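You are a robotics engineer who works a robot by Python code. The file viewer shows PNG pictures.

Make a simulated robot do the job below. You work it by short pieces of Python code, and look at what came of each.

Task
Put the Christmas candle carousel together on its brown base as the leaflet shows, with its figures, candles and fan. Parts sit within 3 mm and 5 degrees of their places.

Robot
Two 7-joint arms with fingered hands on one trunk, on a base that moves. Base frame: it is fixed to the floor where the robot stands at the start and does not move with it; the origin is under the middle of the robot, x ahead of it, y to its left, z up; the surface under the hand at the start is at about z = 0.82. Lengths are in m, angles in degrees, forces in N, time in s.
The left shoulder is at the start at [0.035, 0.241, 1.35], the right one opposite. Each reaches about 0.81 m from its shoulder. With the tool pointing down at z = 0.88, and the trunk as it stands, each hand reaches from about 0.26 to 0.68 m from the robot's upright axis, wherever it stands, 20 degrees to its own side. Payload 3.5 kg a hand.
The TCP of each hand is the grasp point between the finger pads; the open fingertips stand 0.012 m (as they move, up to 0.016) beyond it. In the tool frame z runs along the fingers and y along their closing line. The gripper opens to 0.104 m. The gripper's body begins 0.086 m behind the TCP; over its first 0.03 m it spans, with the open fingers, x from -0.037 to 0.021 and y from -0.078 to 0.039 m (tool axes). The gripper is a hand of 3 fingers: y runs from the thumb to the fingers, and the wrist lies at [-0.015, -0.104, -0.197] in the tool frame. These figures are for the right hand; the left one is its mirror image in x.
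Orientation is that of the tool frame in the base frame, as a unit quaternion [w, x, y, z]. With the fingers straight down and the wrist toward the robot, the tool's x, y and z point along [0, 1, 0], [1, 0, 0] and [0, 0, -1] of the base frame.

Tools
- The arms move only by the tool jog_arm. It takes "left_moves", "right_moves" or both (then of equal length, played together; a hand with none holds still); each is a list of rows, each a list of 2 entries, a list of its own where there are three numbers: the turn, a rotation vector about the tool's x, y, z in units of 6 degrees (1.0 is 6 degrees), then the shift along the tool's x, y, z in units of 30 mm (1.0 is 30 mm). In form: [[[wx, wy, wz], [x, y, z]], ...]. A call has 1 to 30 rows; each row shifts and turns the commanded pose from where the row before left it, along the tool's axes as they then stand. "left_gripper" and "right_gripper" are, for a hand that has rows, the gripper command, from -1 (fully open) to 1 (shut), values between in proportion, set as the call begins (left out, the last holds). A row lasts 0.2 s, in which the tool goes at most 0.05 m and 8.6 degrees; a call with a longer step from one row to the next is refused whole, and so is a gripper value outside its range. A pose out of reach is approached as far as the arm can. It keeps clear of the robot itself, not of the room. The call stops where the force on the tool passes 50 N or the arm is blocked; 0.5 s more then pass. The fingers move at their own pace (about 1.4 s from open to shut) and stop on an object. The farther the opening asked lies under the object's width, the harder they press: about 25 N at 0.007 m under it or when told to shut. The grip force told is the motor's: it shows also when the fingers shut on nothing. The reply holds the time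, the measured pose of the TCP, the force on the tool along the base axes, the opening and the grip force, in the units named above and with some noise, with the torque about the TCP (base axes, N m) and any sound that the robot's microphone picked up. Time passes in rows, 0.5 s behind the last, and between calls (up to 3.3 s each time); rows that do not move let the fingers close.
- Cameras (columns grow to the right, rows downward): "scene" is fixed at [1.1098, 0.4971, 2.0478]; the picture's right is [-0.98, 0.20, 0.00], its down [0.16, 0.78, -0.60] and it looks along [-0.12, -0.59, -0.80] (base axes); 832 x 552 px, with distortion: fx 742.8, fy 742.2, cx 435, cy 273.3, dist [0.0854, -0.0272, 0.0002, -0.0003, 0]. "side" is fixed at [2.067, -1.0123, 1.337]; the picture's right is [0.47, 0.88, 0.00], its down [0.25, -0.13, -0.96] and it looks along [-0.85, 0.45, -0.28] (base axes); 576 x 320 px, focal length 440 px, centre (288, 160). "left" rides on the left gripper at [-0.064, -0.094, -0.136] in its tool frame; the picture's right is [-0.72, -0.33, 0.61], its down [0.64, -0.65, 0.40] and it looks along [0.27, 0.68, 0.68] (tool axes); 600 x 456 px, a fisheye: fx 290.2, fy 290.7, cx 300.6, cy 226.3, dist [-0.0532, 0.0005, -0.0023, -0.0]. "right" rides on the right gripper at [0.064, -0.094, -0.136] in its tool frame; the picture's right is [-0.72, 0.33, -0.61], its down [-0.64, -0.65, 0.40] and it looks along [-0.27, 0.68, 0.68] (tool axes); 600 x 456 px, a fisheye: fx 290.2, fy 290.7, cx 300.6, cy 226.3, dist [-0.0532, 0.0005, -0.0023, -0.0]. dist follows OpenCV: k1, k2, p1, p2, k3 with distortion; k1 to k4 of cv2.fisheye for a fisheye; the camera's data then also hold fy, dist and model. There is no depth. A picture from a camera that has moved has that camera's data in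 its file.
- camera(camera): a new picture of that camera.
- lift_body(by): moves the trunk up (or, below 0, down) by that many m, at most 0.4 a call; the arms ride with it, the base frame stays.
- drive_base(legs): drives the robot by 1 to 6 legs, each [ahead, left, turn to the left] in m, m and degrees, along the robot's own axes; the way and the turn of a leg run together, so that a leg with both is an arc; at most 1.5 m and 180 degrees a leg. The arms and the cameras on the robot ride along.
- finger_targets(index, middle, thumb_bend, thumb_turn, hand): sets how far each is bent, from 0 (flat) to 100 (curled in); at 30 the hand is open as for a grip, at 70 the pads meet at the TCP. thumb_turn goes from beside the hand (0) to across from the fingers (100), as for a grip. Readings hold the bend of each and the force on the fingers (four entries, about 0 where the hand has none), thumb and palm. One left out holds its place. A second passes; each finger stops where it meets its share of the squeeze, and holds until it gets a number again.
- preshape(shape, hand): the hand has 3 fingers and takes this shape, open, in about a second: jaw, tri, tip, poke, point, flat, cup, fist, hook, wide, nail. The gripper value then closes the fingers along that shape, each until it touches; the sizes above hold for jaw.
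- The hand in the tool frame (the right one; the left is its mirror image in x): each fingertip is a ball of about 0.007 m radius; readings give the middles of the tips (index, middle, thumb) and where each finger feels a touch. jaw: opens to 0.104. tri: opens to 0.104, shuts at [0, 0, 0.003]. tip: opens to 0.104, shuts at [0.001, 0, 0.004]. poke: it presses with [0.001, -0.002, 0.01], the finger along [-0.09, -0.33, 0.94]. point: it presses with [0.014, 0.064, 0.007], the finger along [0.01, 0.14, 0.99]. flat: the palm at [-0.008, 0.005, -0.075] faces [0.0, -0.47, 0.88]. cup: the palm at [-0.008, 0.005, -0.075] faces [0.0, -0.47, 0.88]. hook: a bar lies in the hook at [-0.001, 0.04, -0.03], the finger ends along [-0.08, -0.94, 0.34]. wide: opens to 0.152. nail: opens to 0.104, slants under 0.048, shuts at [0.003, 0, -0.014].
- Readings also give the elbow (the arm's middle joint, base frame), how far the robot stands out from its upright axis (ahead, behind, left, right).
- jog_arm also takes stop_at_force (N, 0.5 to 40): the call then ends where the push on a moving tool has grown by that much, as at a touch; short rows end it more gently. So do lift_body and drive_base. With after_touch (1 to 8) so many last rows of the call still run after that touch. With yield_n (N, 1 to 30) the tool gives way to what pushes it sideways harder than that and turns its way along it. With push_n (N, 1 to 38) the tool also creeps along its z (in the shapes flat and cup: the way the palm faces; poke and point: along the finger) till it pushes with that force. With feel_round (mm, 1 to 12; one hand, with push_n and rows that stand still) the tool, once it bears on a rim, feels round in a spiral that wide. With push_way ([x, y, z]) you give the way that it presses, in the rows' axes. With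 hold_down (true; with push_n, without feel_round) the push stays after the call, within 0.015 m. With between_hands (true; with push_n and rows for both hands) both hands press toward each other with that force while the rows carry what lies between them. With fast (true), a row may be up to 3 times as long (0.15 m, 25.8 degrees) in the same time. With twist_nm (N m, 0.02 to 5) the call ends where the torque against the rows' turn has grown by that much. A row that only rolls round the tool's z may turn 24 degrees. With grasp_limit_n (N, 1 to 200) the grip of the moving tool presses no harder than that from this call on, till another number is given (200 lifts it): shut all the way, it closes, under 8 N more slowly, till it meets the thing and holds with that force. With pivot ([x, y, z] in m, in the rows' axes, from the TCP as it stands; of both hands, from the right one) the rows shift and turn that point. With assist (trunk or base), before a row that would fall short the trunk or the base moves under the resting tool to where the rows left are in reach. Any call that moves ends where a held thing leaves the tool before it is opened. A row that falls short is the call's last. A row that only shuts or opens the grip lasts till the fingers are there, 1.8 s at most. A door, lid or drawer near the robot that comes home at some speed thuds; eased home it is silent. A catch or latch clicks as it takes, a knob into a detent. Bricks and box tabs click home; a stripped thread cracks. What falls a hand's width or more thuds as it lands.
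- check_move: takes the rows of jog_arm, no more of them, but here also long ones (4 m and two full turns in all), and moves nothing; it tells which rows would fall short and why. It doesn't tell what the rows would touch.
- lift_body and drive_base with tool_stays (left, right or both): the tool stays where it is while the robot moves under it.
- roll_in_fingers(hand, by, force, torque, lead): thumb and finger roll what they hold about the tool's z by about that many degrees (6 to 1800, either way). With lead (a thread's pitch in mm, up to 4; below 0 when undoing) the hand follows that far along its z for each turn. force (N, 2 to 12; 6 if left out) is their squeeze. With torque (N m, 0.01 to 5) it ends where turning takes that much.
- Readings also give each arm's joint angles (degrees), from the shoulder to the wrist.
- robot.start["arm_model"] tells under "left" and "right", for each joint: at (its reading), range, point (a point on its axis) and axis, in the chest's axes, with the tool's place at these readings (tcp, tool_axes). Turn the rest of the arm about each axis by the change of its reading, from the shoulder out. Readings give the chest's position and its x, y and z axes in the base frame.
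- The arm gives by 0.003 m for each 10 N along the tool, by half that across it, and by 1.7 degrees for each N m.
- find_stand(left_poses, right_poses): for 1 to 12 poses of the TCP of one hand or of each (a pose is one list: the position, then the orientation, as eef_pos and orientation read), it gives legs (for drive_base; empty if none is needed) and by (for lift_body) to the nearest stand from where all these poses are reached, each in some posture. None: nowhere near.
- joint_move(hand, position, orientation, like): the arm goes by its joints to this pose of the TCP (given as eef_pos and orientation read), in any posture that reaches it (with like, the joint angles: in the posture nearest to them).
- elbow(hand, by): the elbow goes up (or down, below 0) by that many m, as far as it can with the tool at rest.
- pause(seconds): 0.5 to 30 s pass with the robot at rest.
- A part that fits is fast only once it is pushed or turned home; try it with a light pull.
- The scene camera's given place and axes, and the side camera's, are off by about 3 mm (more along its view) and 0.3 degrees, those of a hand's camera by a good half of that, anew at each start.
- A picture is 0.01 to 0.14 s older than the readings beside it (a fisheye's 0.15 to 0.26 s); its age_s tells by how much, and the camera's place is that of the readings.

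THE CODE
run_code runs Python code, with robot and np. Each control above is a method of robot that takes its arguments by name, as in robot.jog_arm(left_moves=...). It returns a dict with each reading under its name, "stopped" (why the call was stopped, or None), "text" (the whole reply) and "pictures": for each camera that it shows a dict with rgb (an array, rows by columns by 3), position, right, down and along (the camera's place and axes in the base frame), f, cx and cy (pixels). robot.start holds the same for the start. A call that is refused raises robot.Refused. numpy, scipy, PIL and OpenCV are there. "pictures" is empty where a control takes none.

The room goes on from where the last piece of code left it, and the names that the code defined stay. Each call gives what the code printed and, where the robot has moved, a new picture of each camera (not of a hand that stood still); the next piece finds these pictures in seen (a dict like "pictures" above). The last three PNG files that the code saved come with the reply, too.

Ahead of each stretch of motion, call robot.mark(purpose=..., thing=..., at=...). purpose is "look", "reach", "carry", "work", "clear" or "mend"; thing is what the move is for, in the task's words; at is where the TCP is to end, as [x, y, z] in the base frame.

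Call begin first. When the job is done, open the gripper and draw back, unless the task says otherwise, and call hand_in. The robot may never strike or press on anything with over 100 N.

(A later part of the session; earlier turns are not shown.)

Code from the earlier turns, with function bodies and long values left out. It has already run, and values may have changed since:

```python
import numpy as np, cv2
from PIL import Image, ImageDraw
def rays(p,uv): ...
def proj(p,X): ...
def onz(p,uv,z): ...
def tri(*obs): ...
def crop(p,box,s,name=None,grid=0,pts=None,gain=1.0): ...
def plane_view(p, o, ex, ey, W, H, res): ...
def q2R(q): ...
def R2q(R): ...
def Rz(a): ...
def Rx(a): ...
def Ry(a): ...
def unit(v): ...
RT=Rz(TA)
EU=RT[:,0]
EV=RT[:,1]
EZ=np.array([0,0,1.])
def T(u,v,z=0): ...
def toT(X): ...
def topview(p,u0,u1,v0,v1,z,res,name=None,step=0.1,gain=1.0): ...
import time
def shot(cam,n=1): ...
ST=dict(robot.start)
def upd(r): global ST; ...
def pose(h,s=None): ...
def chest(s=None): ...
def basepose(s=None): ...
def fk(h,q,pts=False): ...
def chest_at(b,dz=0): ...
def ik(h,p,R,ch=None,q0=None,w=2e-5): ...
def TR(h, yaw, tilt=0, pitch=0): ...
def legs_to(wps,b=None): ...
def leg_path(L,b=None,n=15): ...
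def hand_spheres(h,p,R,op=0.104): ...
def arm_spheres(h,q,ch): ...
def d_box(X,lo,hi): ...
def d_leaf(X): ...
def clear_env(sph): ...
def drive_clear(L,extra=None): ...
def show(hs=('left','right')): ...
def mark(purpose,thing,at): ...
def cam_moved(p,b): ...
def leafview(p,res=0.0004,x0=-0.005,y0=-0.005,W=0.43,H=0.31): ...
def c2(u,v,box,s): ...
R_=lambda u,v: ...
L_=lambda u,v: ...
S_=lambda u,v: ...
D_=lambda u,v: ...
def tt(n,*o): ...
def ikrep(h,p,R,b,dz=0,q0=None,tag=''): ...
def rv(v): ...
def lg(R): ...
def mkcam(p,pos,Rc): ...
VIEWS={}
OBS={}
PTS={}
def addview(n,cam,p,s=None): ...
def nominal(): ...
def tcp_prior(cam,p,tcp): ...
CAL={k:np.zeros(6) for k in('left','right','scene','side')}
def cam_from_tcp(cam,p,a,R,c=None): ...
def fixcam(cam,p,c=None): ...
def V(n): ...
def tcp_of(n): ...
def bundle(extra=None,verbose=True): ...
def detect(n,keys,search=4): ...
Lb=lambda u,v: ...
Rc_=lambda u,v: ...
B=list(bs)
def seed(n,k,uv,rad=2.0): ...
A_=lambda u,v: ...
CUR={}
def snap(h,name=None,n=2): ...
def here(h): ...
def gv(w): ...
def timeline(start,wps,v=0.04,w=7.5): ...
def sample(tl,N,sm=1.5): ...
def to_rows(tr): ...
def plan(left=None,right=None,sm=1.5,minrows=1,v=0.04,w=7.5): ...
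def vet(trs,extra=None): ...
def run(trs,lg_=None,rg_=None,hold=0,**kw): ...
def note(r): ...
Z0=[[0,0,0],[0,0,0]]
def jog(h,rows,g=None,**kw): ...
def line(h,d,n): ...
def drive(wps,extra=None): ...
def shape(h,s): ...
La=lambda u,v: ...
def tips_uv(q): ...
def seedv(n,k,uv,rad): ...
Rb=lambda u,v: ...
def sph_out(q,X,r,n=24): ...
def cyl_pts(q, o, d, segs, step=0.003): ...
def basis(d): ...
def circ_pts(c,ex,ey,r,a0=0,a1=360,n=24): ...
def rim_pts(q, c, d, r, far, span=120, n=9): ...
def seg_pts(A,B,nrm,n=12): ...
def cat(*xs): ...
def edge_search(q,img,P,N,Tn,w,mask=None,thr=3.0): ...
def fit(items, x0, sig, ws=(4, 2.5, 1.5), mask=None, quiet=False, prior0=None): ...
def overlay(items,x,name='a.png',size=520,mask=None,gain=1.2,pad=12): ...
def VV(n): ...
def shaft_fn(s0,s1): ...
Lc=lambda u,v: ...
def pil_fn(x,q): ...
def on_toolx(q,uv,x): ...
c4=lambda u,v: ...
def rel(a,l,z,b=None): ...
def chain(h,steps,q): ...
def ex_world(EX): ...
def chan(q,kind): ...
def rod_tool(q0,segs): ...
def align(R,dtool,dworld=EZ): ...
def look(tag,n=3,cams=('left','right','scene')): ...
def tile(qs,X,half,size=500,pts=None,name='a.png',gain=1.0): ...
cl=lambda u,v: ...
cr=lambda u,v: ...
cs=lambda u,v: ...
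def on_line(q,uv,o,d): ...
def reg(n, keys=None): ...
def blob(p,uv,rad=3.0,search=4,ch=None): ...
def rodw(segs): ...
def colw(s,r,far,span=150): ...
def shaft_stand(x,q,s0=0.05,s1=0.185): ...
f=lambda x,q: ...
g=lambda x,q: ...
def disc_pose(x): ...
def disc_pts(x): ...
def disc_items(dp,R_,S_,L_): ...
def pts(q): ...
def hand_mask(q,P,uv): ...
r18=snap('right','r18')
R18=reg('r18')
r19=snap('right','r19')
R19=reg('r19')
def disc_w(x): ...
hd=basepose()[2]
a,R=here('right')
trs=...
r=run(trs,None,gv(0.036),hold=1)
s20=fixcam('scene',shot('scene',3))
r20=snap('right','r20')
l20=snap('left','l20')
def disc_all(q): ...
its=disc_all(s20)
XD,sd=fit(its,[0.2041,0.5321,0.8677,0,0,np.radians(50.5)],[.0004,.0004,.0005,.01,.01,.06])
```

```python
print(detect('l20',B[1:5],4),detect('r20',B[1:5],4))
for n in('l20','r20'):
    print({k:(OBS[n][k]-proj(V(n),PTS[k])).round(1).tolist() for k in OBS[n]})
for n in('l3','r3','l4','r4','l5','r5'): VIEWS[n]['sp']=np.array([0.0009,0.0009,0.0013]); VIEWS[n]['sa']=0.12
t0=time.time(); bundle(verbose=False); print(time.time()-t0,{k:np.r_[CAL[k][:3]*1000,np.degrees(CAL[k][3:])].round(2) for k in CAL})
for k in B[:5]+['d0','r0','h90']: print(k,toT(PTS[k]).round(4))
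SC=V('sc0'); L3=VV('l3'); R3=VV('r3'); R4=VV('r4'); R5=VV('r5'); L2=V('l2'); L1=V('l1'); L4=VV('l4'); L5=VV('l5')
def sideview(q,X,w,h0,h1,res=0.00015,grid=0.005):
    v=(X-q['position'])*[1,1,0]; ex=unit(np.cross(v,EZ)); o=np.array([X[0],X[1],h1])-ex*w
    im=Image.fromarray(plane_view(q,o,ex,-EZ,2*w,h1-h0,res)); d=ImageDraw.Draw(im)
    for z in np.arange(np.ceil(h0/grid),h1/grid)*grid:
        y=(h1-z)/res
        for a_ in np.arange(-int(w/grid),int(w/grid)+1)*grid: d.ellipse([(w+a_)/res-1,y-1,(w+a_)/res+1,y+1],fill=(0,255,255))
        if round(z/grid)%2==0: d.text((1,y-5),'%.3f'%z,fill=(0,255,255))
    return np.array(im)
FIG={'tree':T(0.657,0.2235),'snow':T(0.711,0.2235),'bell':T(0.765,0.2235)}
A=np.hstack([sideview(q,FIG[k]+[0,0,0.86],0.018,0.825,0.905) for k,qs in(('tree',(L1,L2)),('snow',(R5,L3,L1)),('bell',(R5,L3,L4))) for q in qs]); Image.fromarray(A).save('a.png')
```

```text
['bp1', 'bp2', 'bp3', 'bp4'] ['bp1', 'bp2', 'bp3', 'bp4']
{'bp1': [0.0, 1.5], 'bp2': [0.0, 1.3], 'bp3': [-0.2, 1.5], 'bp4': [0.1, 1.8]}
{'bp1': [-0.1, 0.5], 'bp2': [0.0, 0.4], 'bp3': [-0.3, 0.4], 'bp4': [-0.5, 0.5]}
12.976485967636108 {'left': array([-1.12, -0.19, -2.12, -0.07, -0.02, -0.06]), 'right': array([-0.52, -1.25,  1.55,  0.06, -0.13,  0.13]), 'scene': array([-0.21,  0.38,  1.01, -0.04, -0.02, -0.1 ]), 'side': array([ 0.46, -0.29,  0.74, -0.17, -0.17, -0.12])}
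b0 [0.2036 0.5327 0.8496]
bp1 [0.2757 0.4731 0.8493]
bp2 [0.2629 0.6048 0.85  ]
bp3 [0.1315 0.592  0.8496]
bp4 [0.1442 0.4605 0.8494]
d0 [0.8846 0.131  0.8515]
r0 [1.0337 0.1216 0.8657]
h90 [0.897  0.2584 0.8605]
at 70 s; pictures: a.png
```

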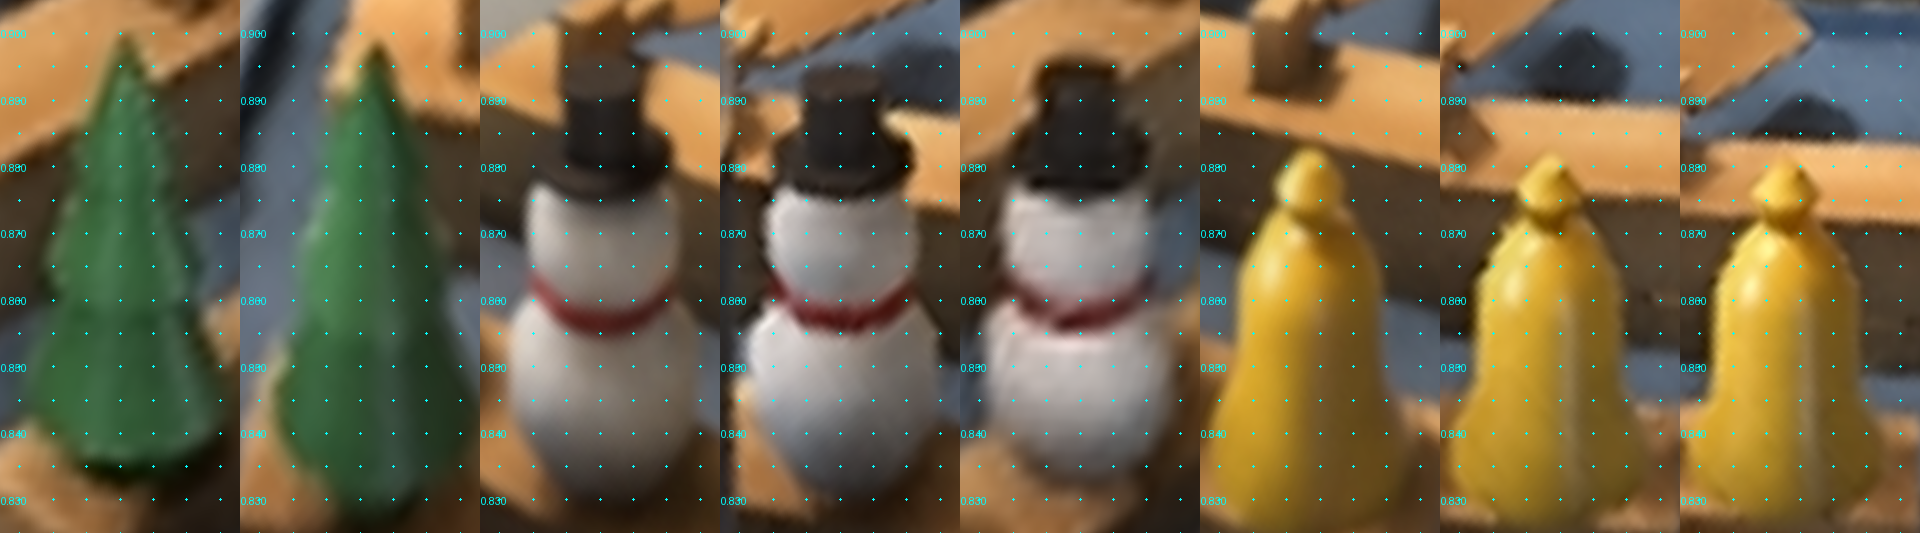

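```python
def sor_pts(q,o,d,prof,step=0.0015):
    # outline of a turned shape; prof: list of pieces, each a list of (s,r)
    P=[];N=[];Tn=[]
    for pc in prof:
        pc=np.array(pc,float); s=np.arange(pc[0,0],pc[-1,0]+1e-9,step); r_=np.interp(s,pc[:,0],pc[:,1]); k=np.gradient(r_,s) if len(s)>1 else np.zeros(1)
        X=o+np.outer(s,d); v=X-q['position']; vz=v@d; vh=v-np.outer(vz,d); Lh=np.linalg.norm(vh,axis=1); e1=vh/Lh[:,None]; e2=np.cross(d,e1)
        cs_=np.clip((k*vz-r_)/Lh,-0.95,0.95); sn=np.sqrt(1-cs_**2)
        for sg in(1,-1):
            e=e1*cs_[:,None]+sg*e2*sn[:,None]; n=e-np.outer(k,d); n/=np.linalg.norm(n,axis=1)[:,None]; p=X+e*r_[:,None]
            t=np.cross(n,p-q['position']); P.append(p); N.append(n); Tn.append(t/np.linalg.norm(t,axis=1)[:,None])
    return np.vstack(P),np.vstack(N),np.vstack(Tn)
def sphp(c,r_,a0,a1): return [(c+r_*np.sin(t),r_*np.cos(t)) for t in np.radians(np.linspace(a0,a1,25))]
PROF={'bell':[[(0.002,0.0152),(0.006,0.0134),(0.012,0.0114),(0.02,0.0108),(0.027,0.0103),(0.032,0.0085)],sphp(0.0415,0.005,-20,35)],
      'snow':[sphp(0.013,0.0143,-30,30),sphp(0.036,0.0115,-15,15)],'hat':[[(0.052,0.006),(0.057,0.006)]],
      'tree':[[(0.010,0.0152),(0.024,0.0102)],[(0.031,0.0115),(0.042,0.0075)],[(0.047,0.0075),(0.061,0.0015)]]}
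def fig_fn(k):
    def fn(x,q): return sor_pts(q,T(x[0],x[1],x[2]),unit(EZ+x[3]*EU+x[4]*EV),PROF[k])
    return fn
XF={}
for k,ch,qs in(('bell','col',(R3,R4,R5,L3,L4,L5,L2,SC)),('snow','B',(R4,R5,L3,L4,L2,SC)),('tree','GR',(L1,L2,R3,SC,V('r2')))):
    its=[(q,ch,fig_fn(k)) for q in qs]
    x,sd=fit(its,np.r_[toT(FIG[k])[:2],0.835,0,0],[.002,.002,.002,.003,.003],ws=(3,2,1.5)); print(k,x); XF[k]=x
bP=np.array([0.775,-0.30,90]); wps=[(-0.2,-0.39,90),bP]; c=drive_clear(legs_to(wps)); print(c)
assert min([v for k,v in c.items() if k!='base']+[1])>0.035 and c['base']>0.02
mark('reach','figures',rel(0.36,-0.15,1.05,bP))
r=drive(wps); show()
```

```text
fit ['49/50 0.17', '48/50 0.24', '45/50 0.34', '49/50 0.31', '46/50 0.26', '16/50 1.00', '49/50 0.17', '46/50 0.36']
bell [ 0.7627  0.2247  0.8346  0.0219 -0.033 ]
fit ['19/28 0.26', '19/28 0.25', '23/28 0.42', '26/28 0.33', '24/28 0.14', '14/28 0.74']
snow [0.7114 0.2236 0.8364 0.0016 0.001 ]
fit ['50/56 0.41', '45/56 0.30', '43/56 0.40', '54/56 0.44', '47/56 0.61']
tree [ 0.6587  0.2231  0.8325 -0.0006  0.0175]
{'base': 0.049, 'leftleaf': 0.072, 'rightleaf': 0.092}
{'cut short': 'leg 1'}
t 80.7 stop None base [ 0.783 -0.278 90.6  ] chest z 1.3522
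left [0.6212 0.0633 1.0311] y [-0.014  1.    -0.002] z [-0.005 -0.002 -1.   ] w 0.0347 g 0.1 F [-0.4  0.1  0.3] q [   7   21  -30  141   -1 -103   36]
right [0.9314 0.0829 1.0505] y [-0.011  1.     0.001] z [ 0.002  0.001 -1.   ] w 0.0366 g 0.1 F [0.5 0.4 0.2] q [  31   38  -51  140   16 -103   62]
at 81 s; pictures: scene, right, left, side
```

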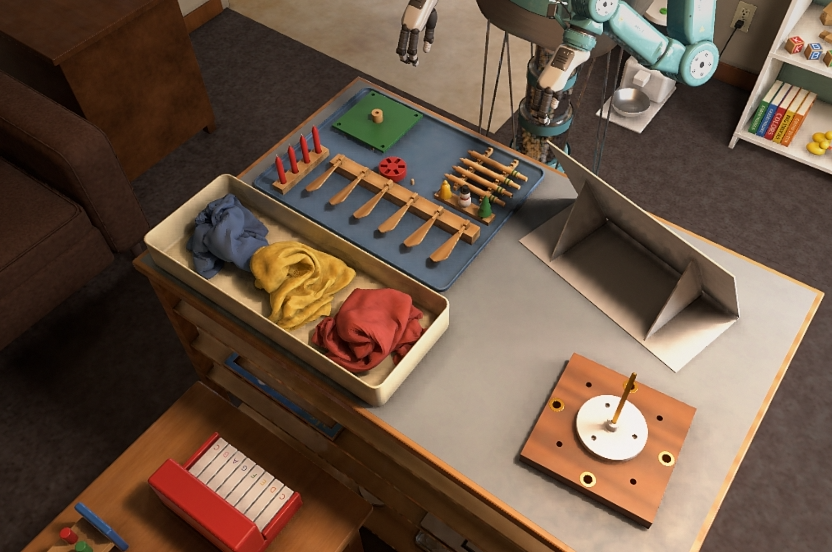

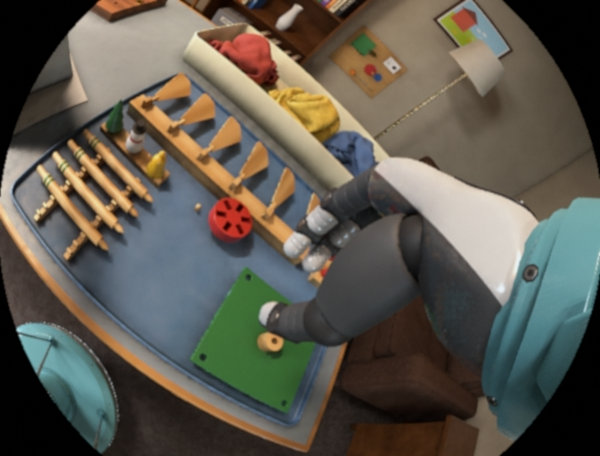

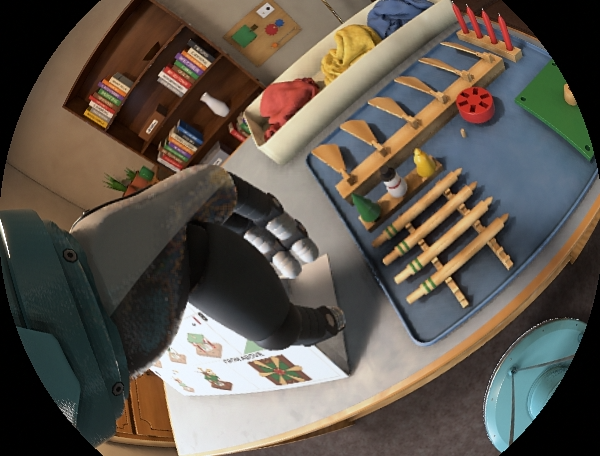

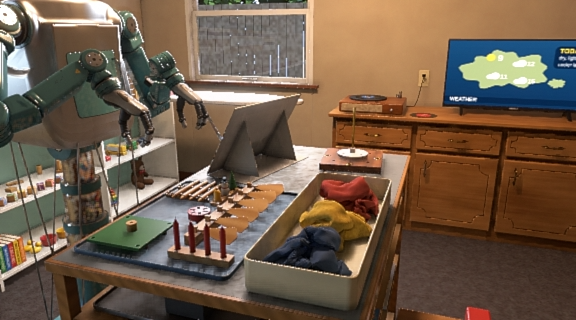

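```python
def brief(h):
    print(h,'w',ST[h+'_gripper_width'],'g',ST[h+'_finger_force'],'ff',ST[h+'_finger forces'],'tips',np.array(ST[h+'_fingertips']).round(4).tolist(),'touch',ST.get(h+'_touch'),'F',(np.array(ST.get(h+'_mean force',ST[h+'_ft_force']))@RT).round(1))
def note(r):
    for k in ('left_touch','right_touch','left_mean force','right_mean force'):
        if k not in r: ST.pop(k,None)
    known=set(robot.start)|{'pictures'}
    x={k:v for k,v in r.items() if k not in known and not any(s in k for s in('touch','mean force','joints allow','stopped in'))}
    if x: print(x)
    ls=[l for l in r['text'].split('\n') if l.split(':')[0] not in r]
    if ls: print(ls)
    if r['stopped']: print('STOPPED',r['stopped'][:90])
def ok(r): assert not r['stopped'], 'stopped'
def mir(h,v): return np.array(v,float)*[1 if h=='right' else -1,1,1]
snap('right',None,1); snap('left',None,1)
GC=np.array([-0.002,0.0006,0.004])
Rg=TR('right',112); gp=T(0.7114,0.2236,0.8635)-Rg@GC
trs=plan(right=[(gp+[0,0,0.075],Rg),(gp+[0,0,0.03],None,0.025),(gp,None,0.012)])
vet(trs)
mark('reach','snowman',gp)
r=run(trs,hold=1); ok(r); brief('right')
r21=snap('right','r21'); VIEWS['r21']['tips']=r21['tips']
r=jog('right',[Z0],gv(0.013),grasp_limit_n=200); brief('right'); show(['right'])
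r22=snap('right',None); l22=snap('left',None)
tile([r21,r22,l22],T(0.7114,0.2236,0.865),0.045,500,lambda q:fig_fn('snow')(XF['snow'],q)[0])
```

```text
right rows 13 ik err 0.0000 margin 5 j4 end q [ 43  -4 -67  56  12 -51  44]
{'rtable': 0.037, 'hands': 0.026}
every row is in reach
right fingertips at the last pose, as now bent (base frame): [[0.826, -0.556, 0.863], [0.841, -0.563, 0.863], [0.81, -0.605, 0.864]]
right miss mm [ 0.4 -1.7  1.3] deg [ 0.1 -0.1 -0. ]
right w 0.0366 g 0.0 ff [0.0, 0.1, 0.0, 0.0, 0.0, 0.0] tips [[0.0061, 0.0249, 0.0038], [-0.0114, 0.0251, 0.0032], [-0.0005, -0.0256, 0.0029]] touch None F [-0.7 -0.9  0.7]
right w 0.0151 g 10.3 ff [5.4, 7.1, 0.0, 0.0, 8.1, 0.1] tips [[0.0062, 0.0109, 0.0029], [-0.0122, 0.0149, 0.0044], [0.001, -0.0134, 0.0015]] touch [[0.0022, 0.0091, 0.0013], [-0.0078, 0.0123, 0.008], [-0.001, -0.008, -0.001]] F [-0.2  0.7  0.2]
t 85.3 stop None base [ 0.784 -0.278 90.6  ] chest z 1.3508
right [0.7103 0.2217 0.8675] y [-0.374  0.927  0.002] z [ 0.001  0.003 -1.   ] w 0.0151 g 10.3 F [ 0.5  2.  -1.1] q [ 47  -2 -75  57  16 -50  50]
tile None (np.int64(222), np.int64(211)) 3.571
tile None (np.int64(221), np.int64(210)) 3.571
tile None (np.int64(360), np.int64(149)) 7.812
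at 85 s; pictures: scene, right, side, a.png
```

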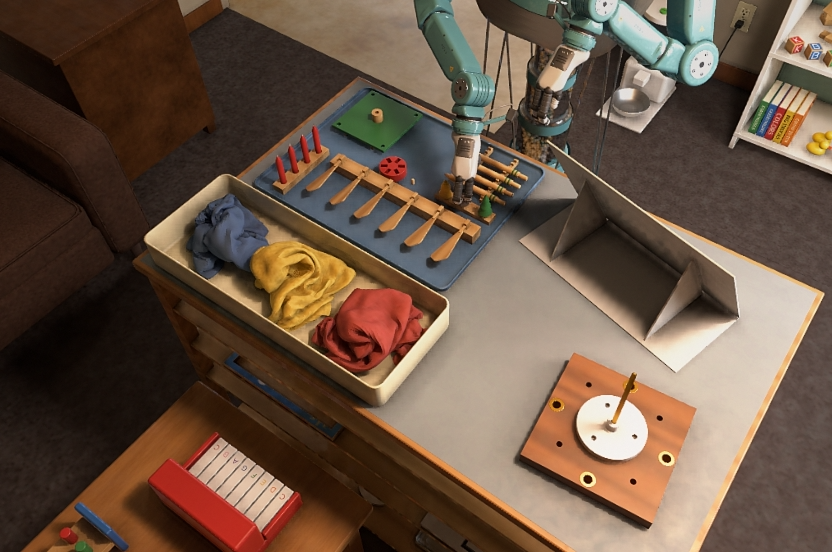

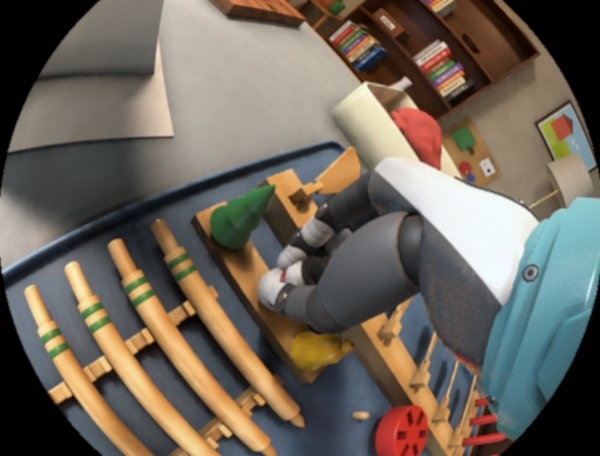

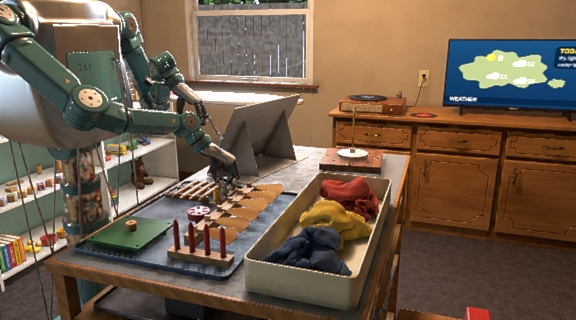

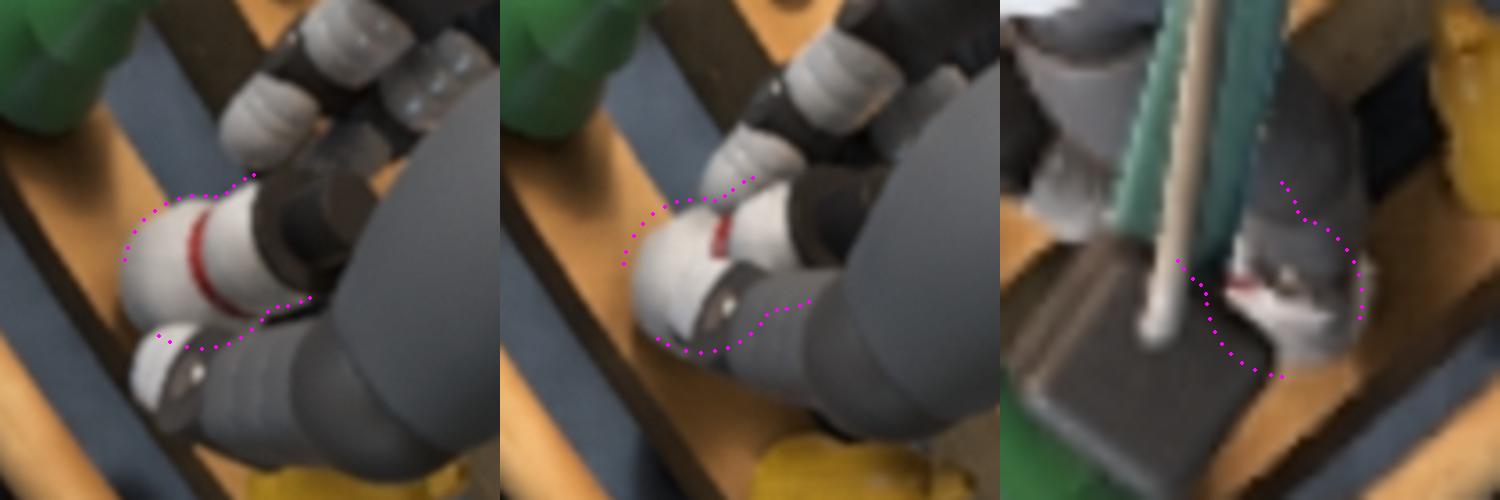

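```python
a,R=here('right'); al,Rl=here('left')
Rb=TR('left',68); gb=T(0.7632,0.2241,0.8565)-Rb@mir('left',GC)
trs=plan(right=[(a+[0,0,0.02],None,0.008),(a+[0,0,0.07]+0.005*EU,None,0.025),(rel(0.39,-0.17,1.05),TR('right',112))])
mark('carry','snowman',trs['right'][-1][0])
r=run(trs); ok(r); brief('right')
trs=plan(left=[(gb+[0,0,0.085],Rb),(gb+[0,0,0.03],None,0.025),(gb,None,0.012)])
vet(trs)
mark('reach','bell',gb)
r=run(trs,hold=1); ok(r); brief('left')
l23=snap('left','l23'); VIEWS['l23']['tips']=l23['tips']; r23=snap('right',None)
def fig_t(q0,k,z0):
    a,R=q0['tcp']
    def fn(x,q): return sor_pts(q,a+R@[x[0],x[1],x[2]],R@unit([x[3],x[4],-1]),PROF[k])
    return fn
x,sd=fit([(l23,'col',fig_fn('bell')),(r23,'col',fig_fn('bell'))],[0.7632,0.2241,0.8346,0,0],[.002,.002,.001,.003,.003],mask=hand_mask); a,R=l23['tcp']; print(x,'tool',R.T@(T(x[0],x[1],0.8565)-a))
tile([l23,r23],T(0.7632,0.2241,0.86),0.045,500,lambda q:fig_fn('bell')(x,q)[0],'a.png')
tile([r23],r23['tcp'][0],0.045,500,None,'b.png')
```

```text
right miss mm [ 1.7  0.7 -0.6] deg [-0.3 -0.2 -0. ]
right w 0.0143 g 7.4 ff [3.1, 5.2, 0.0, 0.0, 6.2, 0.0] tips [[0.0064, 0.0093, 0.0033], [-0.0111, 0.0142, 0.0043], [0.0001, -0.0143, 0.0019]] touch [[0.0029, 0.0078, 0.0019], [-0.0078, 0.0114, 0.0051], [-0.0012, -0.0092, 0.0023]] F [1.1 0.5 0.1]
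left rows 12 ik err 0.0000 margin 3 j4 end q [ 29   2 -42  70   7 -54  19]
{'lleaf': 0.073, 'ltable': 0.03}
every row is in reach
left fingertips at the last pose, as now bent (base frame): [[0.885, -0.617, 0.857], [0.878, -0.601, 0.857], [0.836, -0.63, 0.858]]
left miss mm [-0.2 -0.8  0.8] deg [0. 0. 0.]
left w 0.0347 g 0.1 ff [0.1, 0.0, 0.0, 0.0, 0.0, 0.1] tips [[-0.0057, 0.025, 0.004], [0.0117, 0.0244, 0.0048], [-0.0011, -0.0255, 0.0029]] touch None F [ 0.1 -0.4  0.6]
fit ['34/50 0.23', '48/50 0.31']
[ 0.7644  0.2236  0.8331 -0.0014 -0.0475] tool [0.001  0.0011 0.0049]
tile None (np.int64(240), np.int64(215)) 3.571
tile None (np.int64(160), np.int64(134)) 8.621
tile None (np.int64(220), np.int64(208)) 3.521
at 92 s; pictures: scene, right, left, side, a.png, b.png
```

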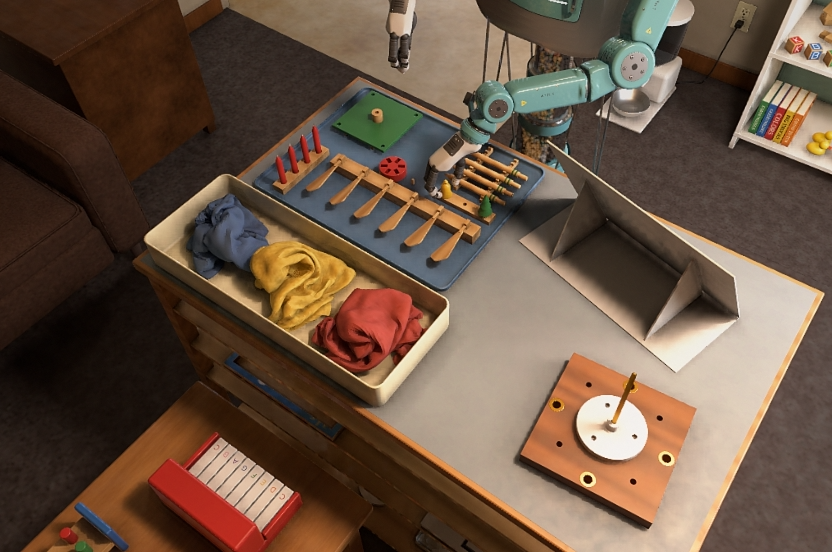

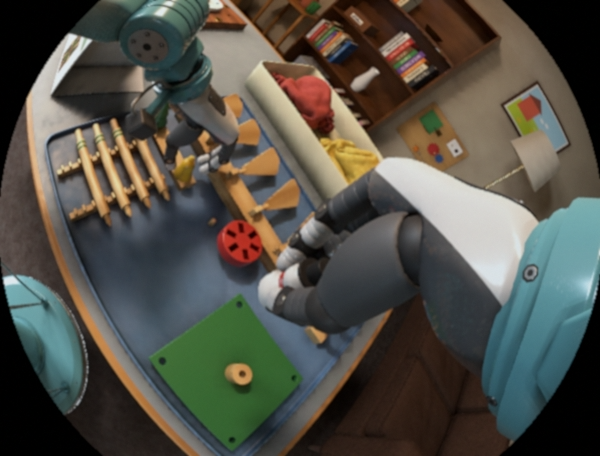

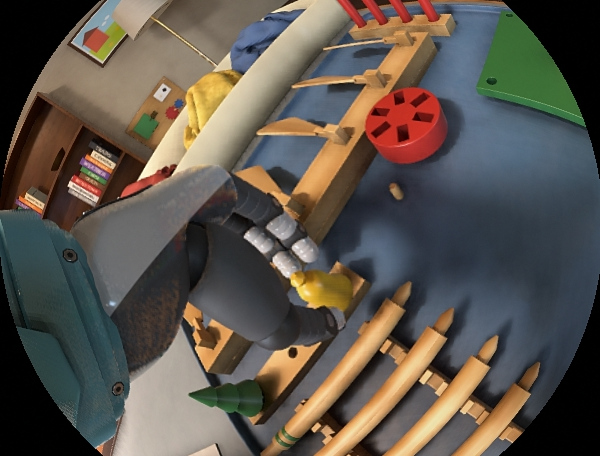

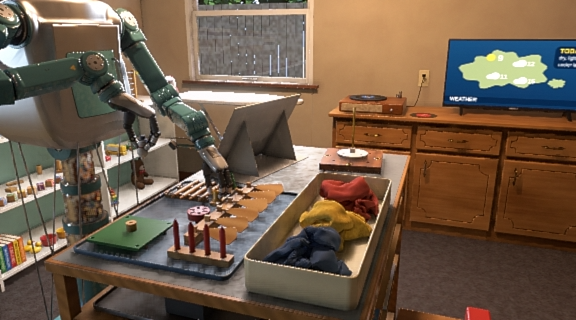

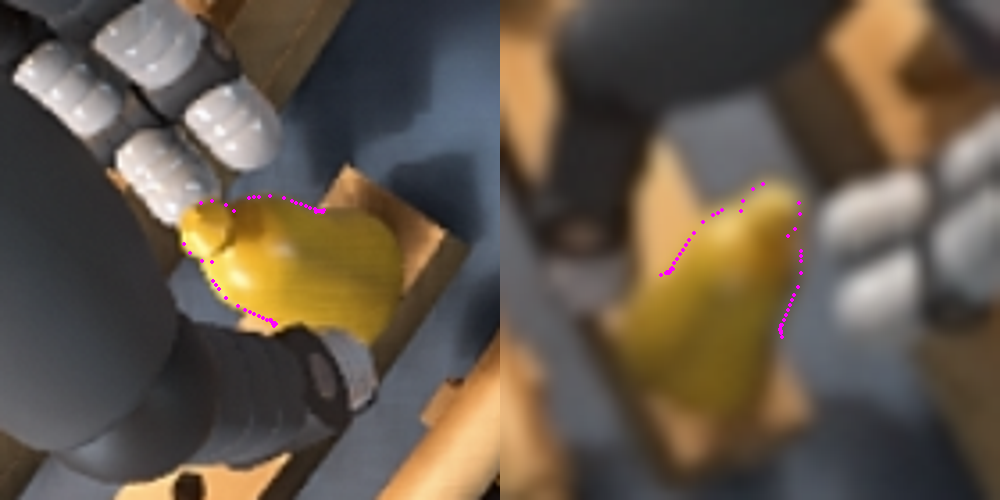

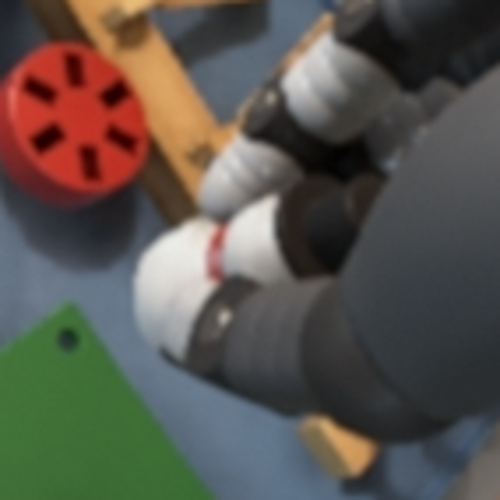

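```python
r=jog('left',[Z0],gv(0.013),grasp_limit_n=200); brief('left'); ok(r)
assert ST['left_finger_force']>5
l24=snap('left',None); a,R=here('left')
trs=plan(left=[(a+[0,0,0.02],None,0.008),(a+[0,0,0.09],None,0.03),(rel(0.39,0.10,1.05),TR('left',68))])
mark('carry','bell',trs['left'][-1][0])
r=run(trs); ok(r); brief('left')
def go_to(wps,extra=None,lim=0.035):
    c=drive_clear(legs_to(wps),extra); print(c)
    assert min([v for k,v in c.items() if k!='base']+[1])>lim and c.get('base',1)>0.02
    r=drive(wps); print('base',basepose().round(3)); ok(r); return r
bQ=np.array([-0.275,0.57,0])
mark('carry','snowman and bell',rel(0.39,0.10,1.05,bQ))
go_to([(-0.2,-0.39,90),bQ]); brief('left'); brief('right')
l25=snap('left',None,3); r25=snap('right',None,3); s25=fixcam('scene',shot('scene',3))
tile([l24,l25,r25],l25['tcp'][0],0.045,500,None,'a.png') if False else None
A=np.hstack([np.array(crop(q,b,4)) for q,b in((l24,(250,220,380,350)),(l25,(250,220,380,350)),(r25,(220,220,350,350)))]); Image.fromarray(A).save('a.png')
```

```text
left w 0.0163 g 19.7 ff [12.0, 6.1, 0.0, 0.1, 19.1, 0.0] tips [[-0.0058, 0.0149, 0.0033], [0.0111, 0.0136, 0.003], [0.0001, -0.0133, 0.0022]] touch [[-0.0055, 0.0113, 0.0027], [0.0071, 0.0099, 0.0028], [0.0002, -0.0081, 0.002]] F [-0.1  0.   0.1]
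left miss mm [-0.6 -0.2  0.6] deg [ 0.1 -0.1  0. ]
left w 0.0163 g 11.1 ff [6.6, 3.7, 0.0, 0.1, 8.7, 0.1] tips [[-0.0073, 0.0152, 0.0039], [0.0111, 0.0136, 0.003], [0.0001, -0.0136, 0.0017]] touch [[-0.0046, 0.0121, 0.0041], [0.0077, 0.0099, 0.0034], [0.001, -0.0079, 0.0033]] F [ 0.2  0.8 -0.1]
{'base': 0.025, 'leftleaf': 0.036, 'rightleaf': 0.063}
{'cut short': 'leg 2'}
base [-0.285  0.577  0.3  ]
left w 0.017 g 14.9 ff [10.1, 5.7, 0.0, 0.0, 12.0, 0.0] tips [[-0.0057, 0.0152, 0.0032], [0.0111, 0.0136, 0.003], [0.0001, -0.0136, 0.0017]] touch [[-0.0032, 0.0125, 0.0027], [0.0078, 0.009, 0.0033], [0.0007, -0.0081, 0.0033]] F [ 0.  -0.7 -0.3]
right w 0.0119 g 0.0 ff [0.1, 1.2, 0.0, 0.0, 1.2, 0.0] tips [[0.0064, 0.0112, 0.0041], [-0.0107, 0.0144, 0.0041], [0.0005, -0.0161, 0.0033]] touch [None, [-0.0082, 0.0102, 0.0049], [-0.001, -0.0103, 0.0022]] F [-0.4  0.1  0.3]
at 107 s; pictures: scene, right, left, side, a.png
```

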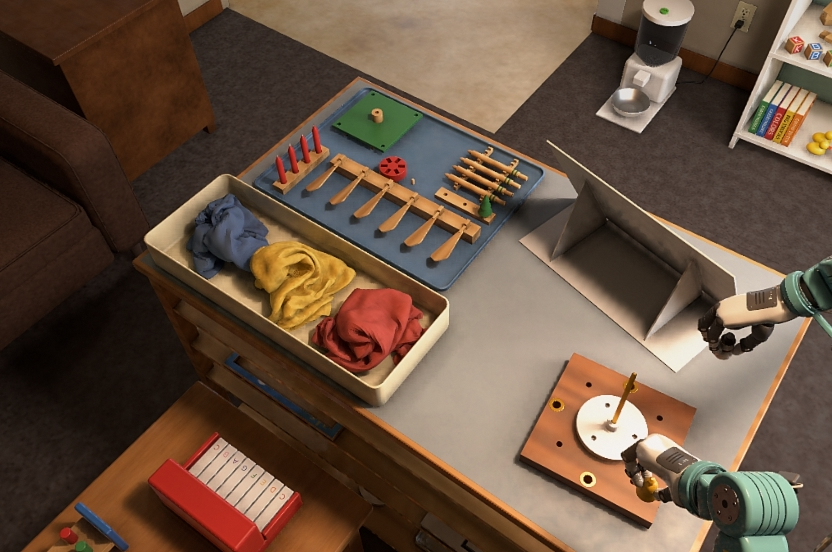

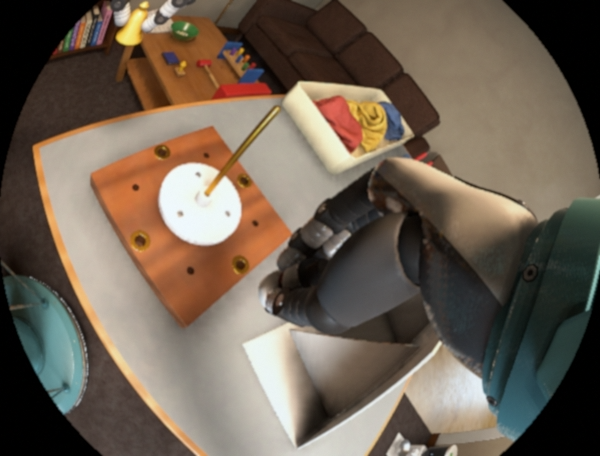

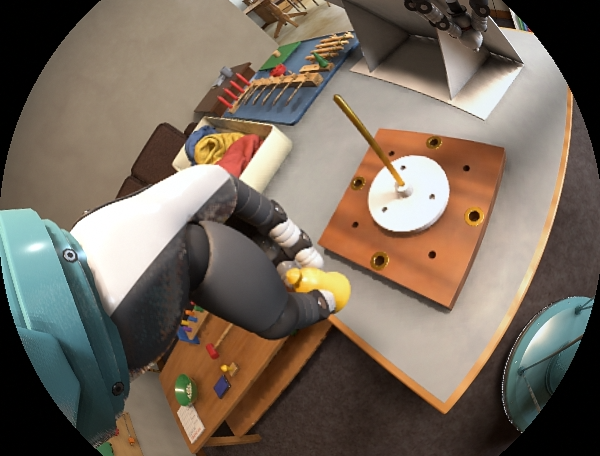

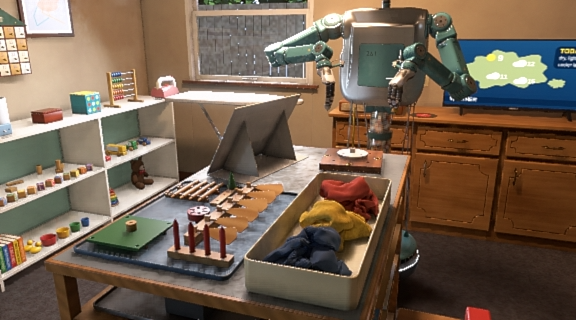

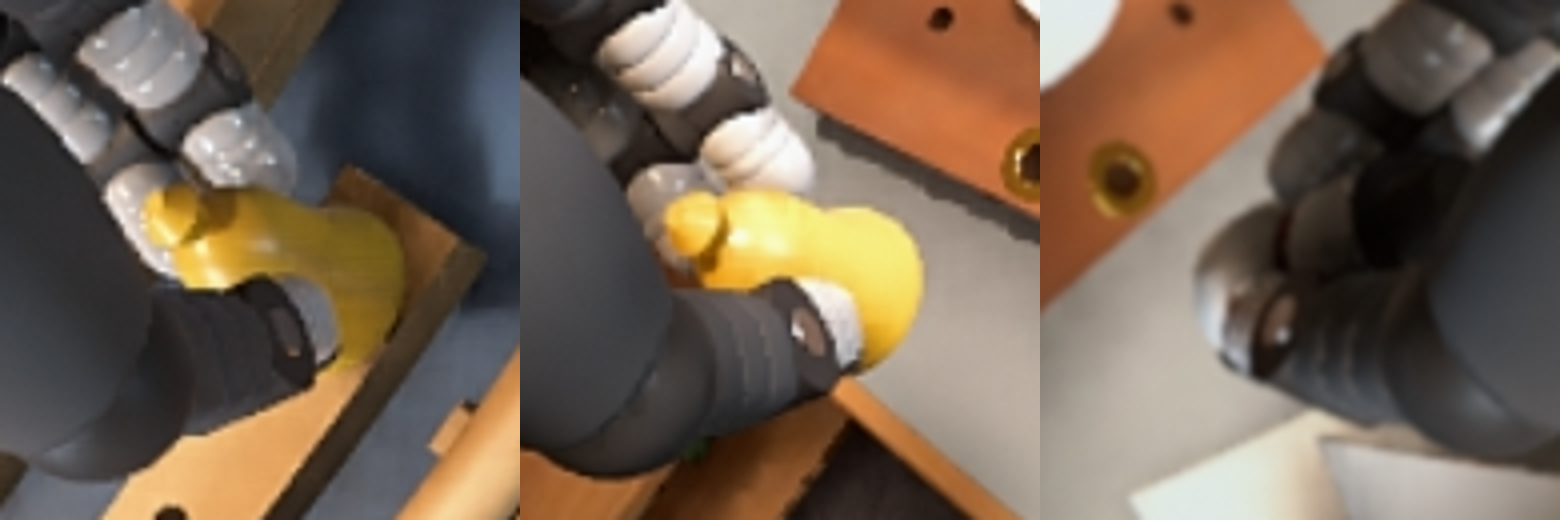

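```python
def dhole(t,x=None):
    x=XD if x is None else x; c,M=disc_w(x); return c+0.04*M@[np.cos(np.radians(t)),np.sin(np.radians(t)),0]
HS,HB,HT=dhole(255),dhole(15),dhole(135); print(toT(HS),toT(HB),toT(HT))
def shaft_clear(trs,extra=None):
    o={}
    for h,tr in trs.items():
        o[h]=round(min(np.hypot(np.linalg.norm((X-PTS['b0'])[:2]),max(0,X[2]-1.05))-r_-0.0035 for p,R in tr for X,r_ in hand_spheres(h,p,R,0.02)+[(p+R@np.array(c),rr) for c,rr in (extra or {}).get(h,[])]),3)
    print('shaft clearance',o); return min(o.values())
Rp=TR('right',25); pp=HS+[0,0,0.0285+0.022]-Rp@GC
trs=plan(right=[(pp+[0,0,0.04]-0.015*EV,Rp),(pp,None,0.02)],left=[(T(0.16,0.645,0.94),TR('left',-22))])
vet(trs); assert shaft_clear(trs)>0.002
mark('carry','snowman',pp)
r=run(trs,None,gv(0.0088),hold=2); ok(r); brief('right'); brief('left')
l26,r26,s26=look('26'); d26=fixcam('side',shot('side',4))
tile([r26,l26,s26],HS+[0,0,0.035],0.05,550,np.array([HS,HB,HT]),'a.png',1.2)
```

```text
[0.2282 0.5005 0.8676] [0.2189 0.5692 0.8678] [0.1641 0.5268 0.8674]
left rows 8 ik err 0.0000 margin 14 j4 end q [ 24  18 -44 104  13 -72  26]
right rows 8 ik err 0.0000 margin 11 j4 end q [ 49  26 -71  86  30 -54  39]
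{'rleaf': 0.065}
every row is in reach
left fingertips at the last pose, as now bent (base frame): [[0.752, 0.093, 0.937], [0.767, 0.1, 0.937], [0.747, 0.123, 0.938]]
right fingertips at the last pose, as now bent (base frame): [[0.706, -0.037, 0.917], [0.702, -0.054, 0.917], [0.678, -0.033, 0.918]]
shaft clearance {'left': np.float64(0.069), 'right': np.float64(0.013)}
left miss mm [ 0.1  0.4 -1. ] deg [-0.1 -0.1  0. ]
right miss mm [-1.2 -1.1 -1.6] deg [-0.1 -0.2  0.1]
right w 0.0128 g 8.1 ff [3.7, 5.3, 0.0, 0.0, 7.1, 0.0] tips [[0.006, 0.0096, 0.0029], [-0.0108, 0.013, 0.004], [-0.0002, -0.0142, 0.0026]] touch [[0.0025, 0.0098, 0.0048], [-0.0084, 0.0113, 0.0059], [-0.0011, -0.0106, 0.0026]] F [ 0.1 -0.  -0.2]
left w 0.017 g 15.7 ff [9.6, 5.8, 0.0, 0.0, 11.9, 0.0] tips [[-0.0057, 0.0152, 0.0032], [0.0111, 0.0136, 0.003], [0.0001, -0.0136, 0.0017]] touch [[-0.0027, 0.0109, 0.0024], [0.0083, 0.0104, 0.0035], [0.0004, -0.0081, 0.0016]] F [ 0.3 -0.3 -0.1]
tile r26 (np.int64(204), np.int64(214)) 3.819
tile l26 (np.int64(326), np.int64(75)) 5.612
tile s26 (np.int64(580), np.int64(364)) 8.871
at 109 s; pictures: scene, right, left, side, a.png
```

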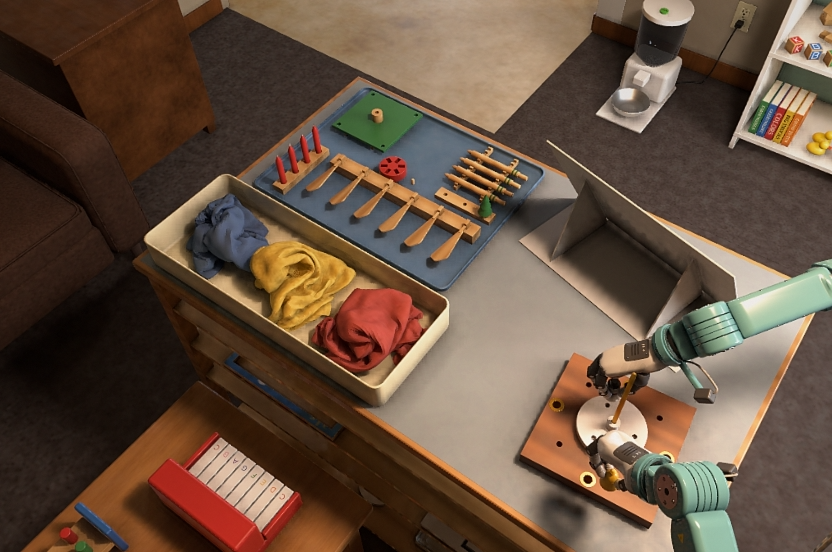

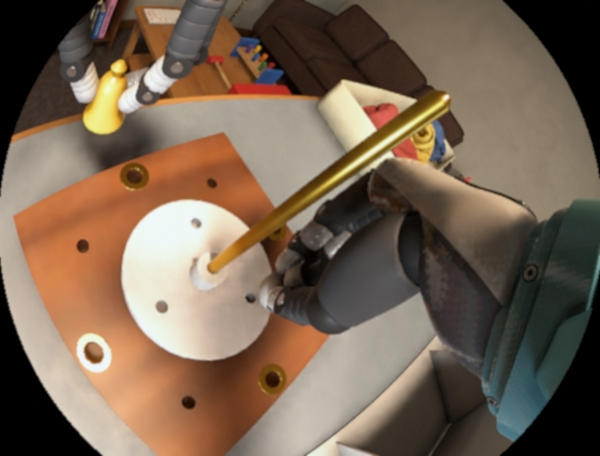

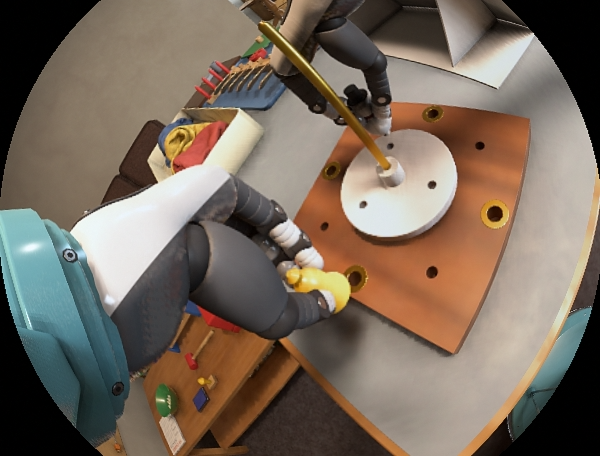

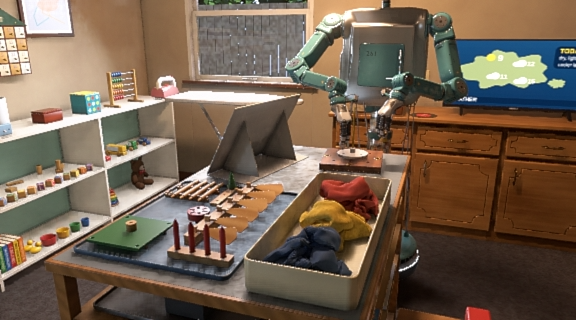

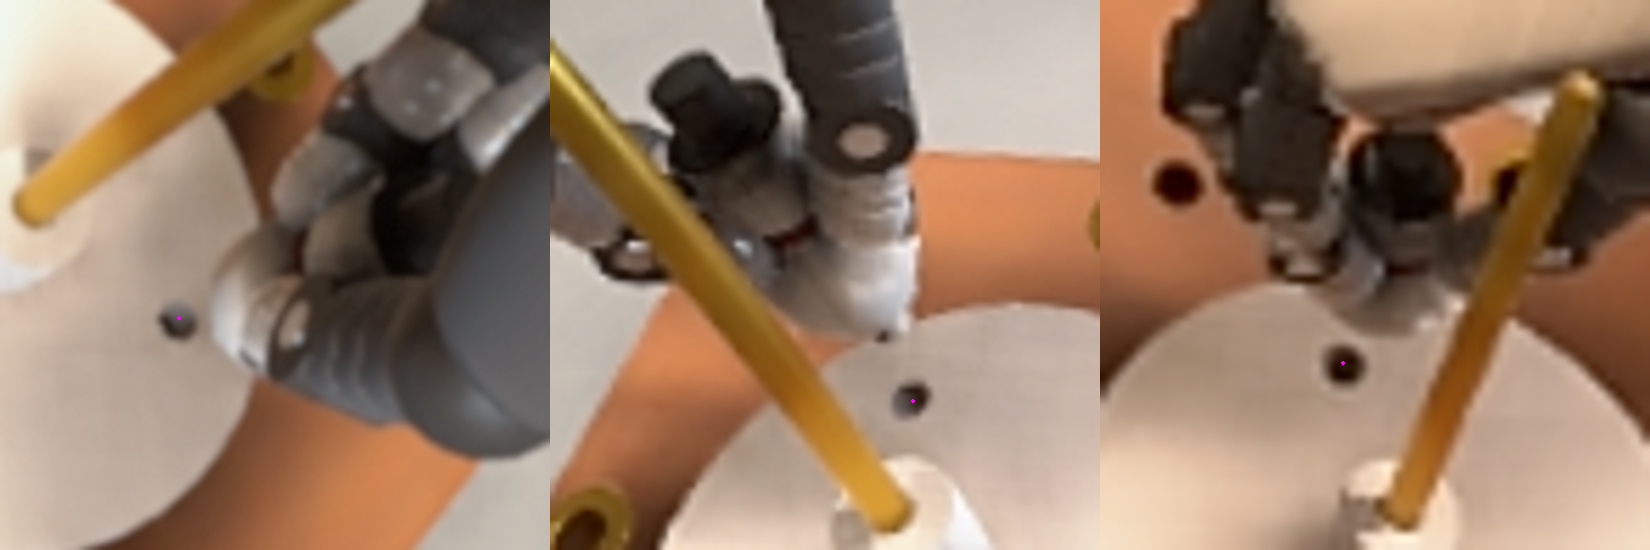

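```python
print(detect('r26',['bp2','bp3','bp4'],4),detect('l26',['bp2','bp3','bp4'],4)); R26=reg('r26'); L26=reg('l26')
def sphere_pts(q,c,r_,a0=0,a1=360,n=24,up=None):
    v=c-q['position']; L=np.linalg.norm(v); v=v/L; up=EZ if up is None else up; ex=unit(-(up-(up@v)*v)); ey=np.cross(v,ex)   # angle 0 = lower side
    return circ_pts(c-v*r_*r_/L,ex,ey,r_*np.sqrt(1-(r_/L)**2),a0,a1,n)
SN=dict(sb=0.0125,rb=0.0143,sbr=0.0465,rbr=0.0105,st=0.0575,rh=0.006)
def snow_parts(o,d,q,m=SN):
    return dict(body=sphere_pts(q,o+m['sb']*d,m['rb'],-110,110,22,d),brimn=rim_pts(q,o+(m['sbr']-0.001)*d,d,m['rbr'],False,170,14),
      hat=cat(rim_pts(q,o+m['st']*d,d,m['rh'],True,170,10),cyl_pts(q,o,d,[(m['st']-0.005,m['st'],m['rh'],m['rh'])],0.002)),brimf=cat(*[circ_pts(o+(m['sbr']+0.001)*d,*( (lambda e:(e,np.cross(d,e)))(unit((o-q['position'])-((o-q['position'])@d)*d)) ),m['rbr'],a0,a1,4) for a0,a1 in((55,90),(-90,-55))]))
R5=VV('r5'); R4=VV('r4'); L3=VV('l3'); L4=VV('l4'); L5=VV('l5'); R21=VV('r21')
def mk(part):
    def fn(x,q): return snow_parts(T(x[0],x[1],0.8355),EZ,q,dict(zip(SN,x[2:])))[part]
    return fn
its=[(q,ch,mk(pn)) for q in(R4,R5,L3,L4,R21) for pn,ch in(('body','B'),('brimn','-L'),('hat','-L'),('brimf','-L'))]
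x,sd=fit(its,[0.7114,0.2236]+list(SN.values()),[.001,.001]+[.001,.0005]*3,mask=hand_mask,quiet=True); print(x); SN.update(dict(zip(SN,x[2:])))
overlay(its,x,'b.png',300,hand_mask)
a,R=R26['tcp']
def snow_w(x): d=unit(EZ+x[3]*EU+x[4]*EV); return T(x[0],x[1],x[2])-SN['sb']*d,d
def mkw(part):
    def fn(x,q): return snow_parts(*snow_w(x),q)[part]
    return fn
x0=np.r_[toT(a+R@GC)-[0,0,0.0155],0,0]
its=[(q,'lum' if pn=='body' else 'dark',mkw(pn)) for q in(R26,L26,s26) for pn in('body','brimn','hat','brimf')]
overlay(its,x0,'a.png',550,hand_mask,2.0,8)
```

```text
['bp2', 'bp3', 'bp4'] ['bp2', 'bp3', 'bp4']
reg r26 [ 0.8  0.9 -0.9] [-0.04 -0.    0.04] res 0.14
reg l26 [-0.5  0.3 -0. ] [0.01 0.03 0.02] res 0.14
[0.7108 0.2246 0.0124 0.0146 0.0452 0.0106 0.0569 0.0063]
at 109 s; pictures: b.png, a.png
```

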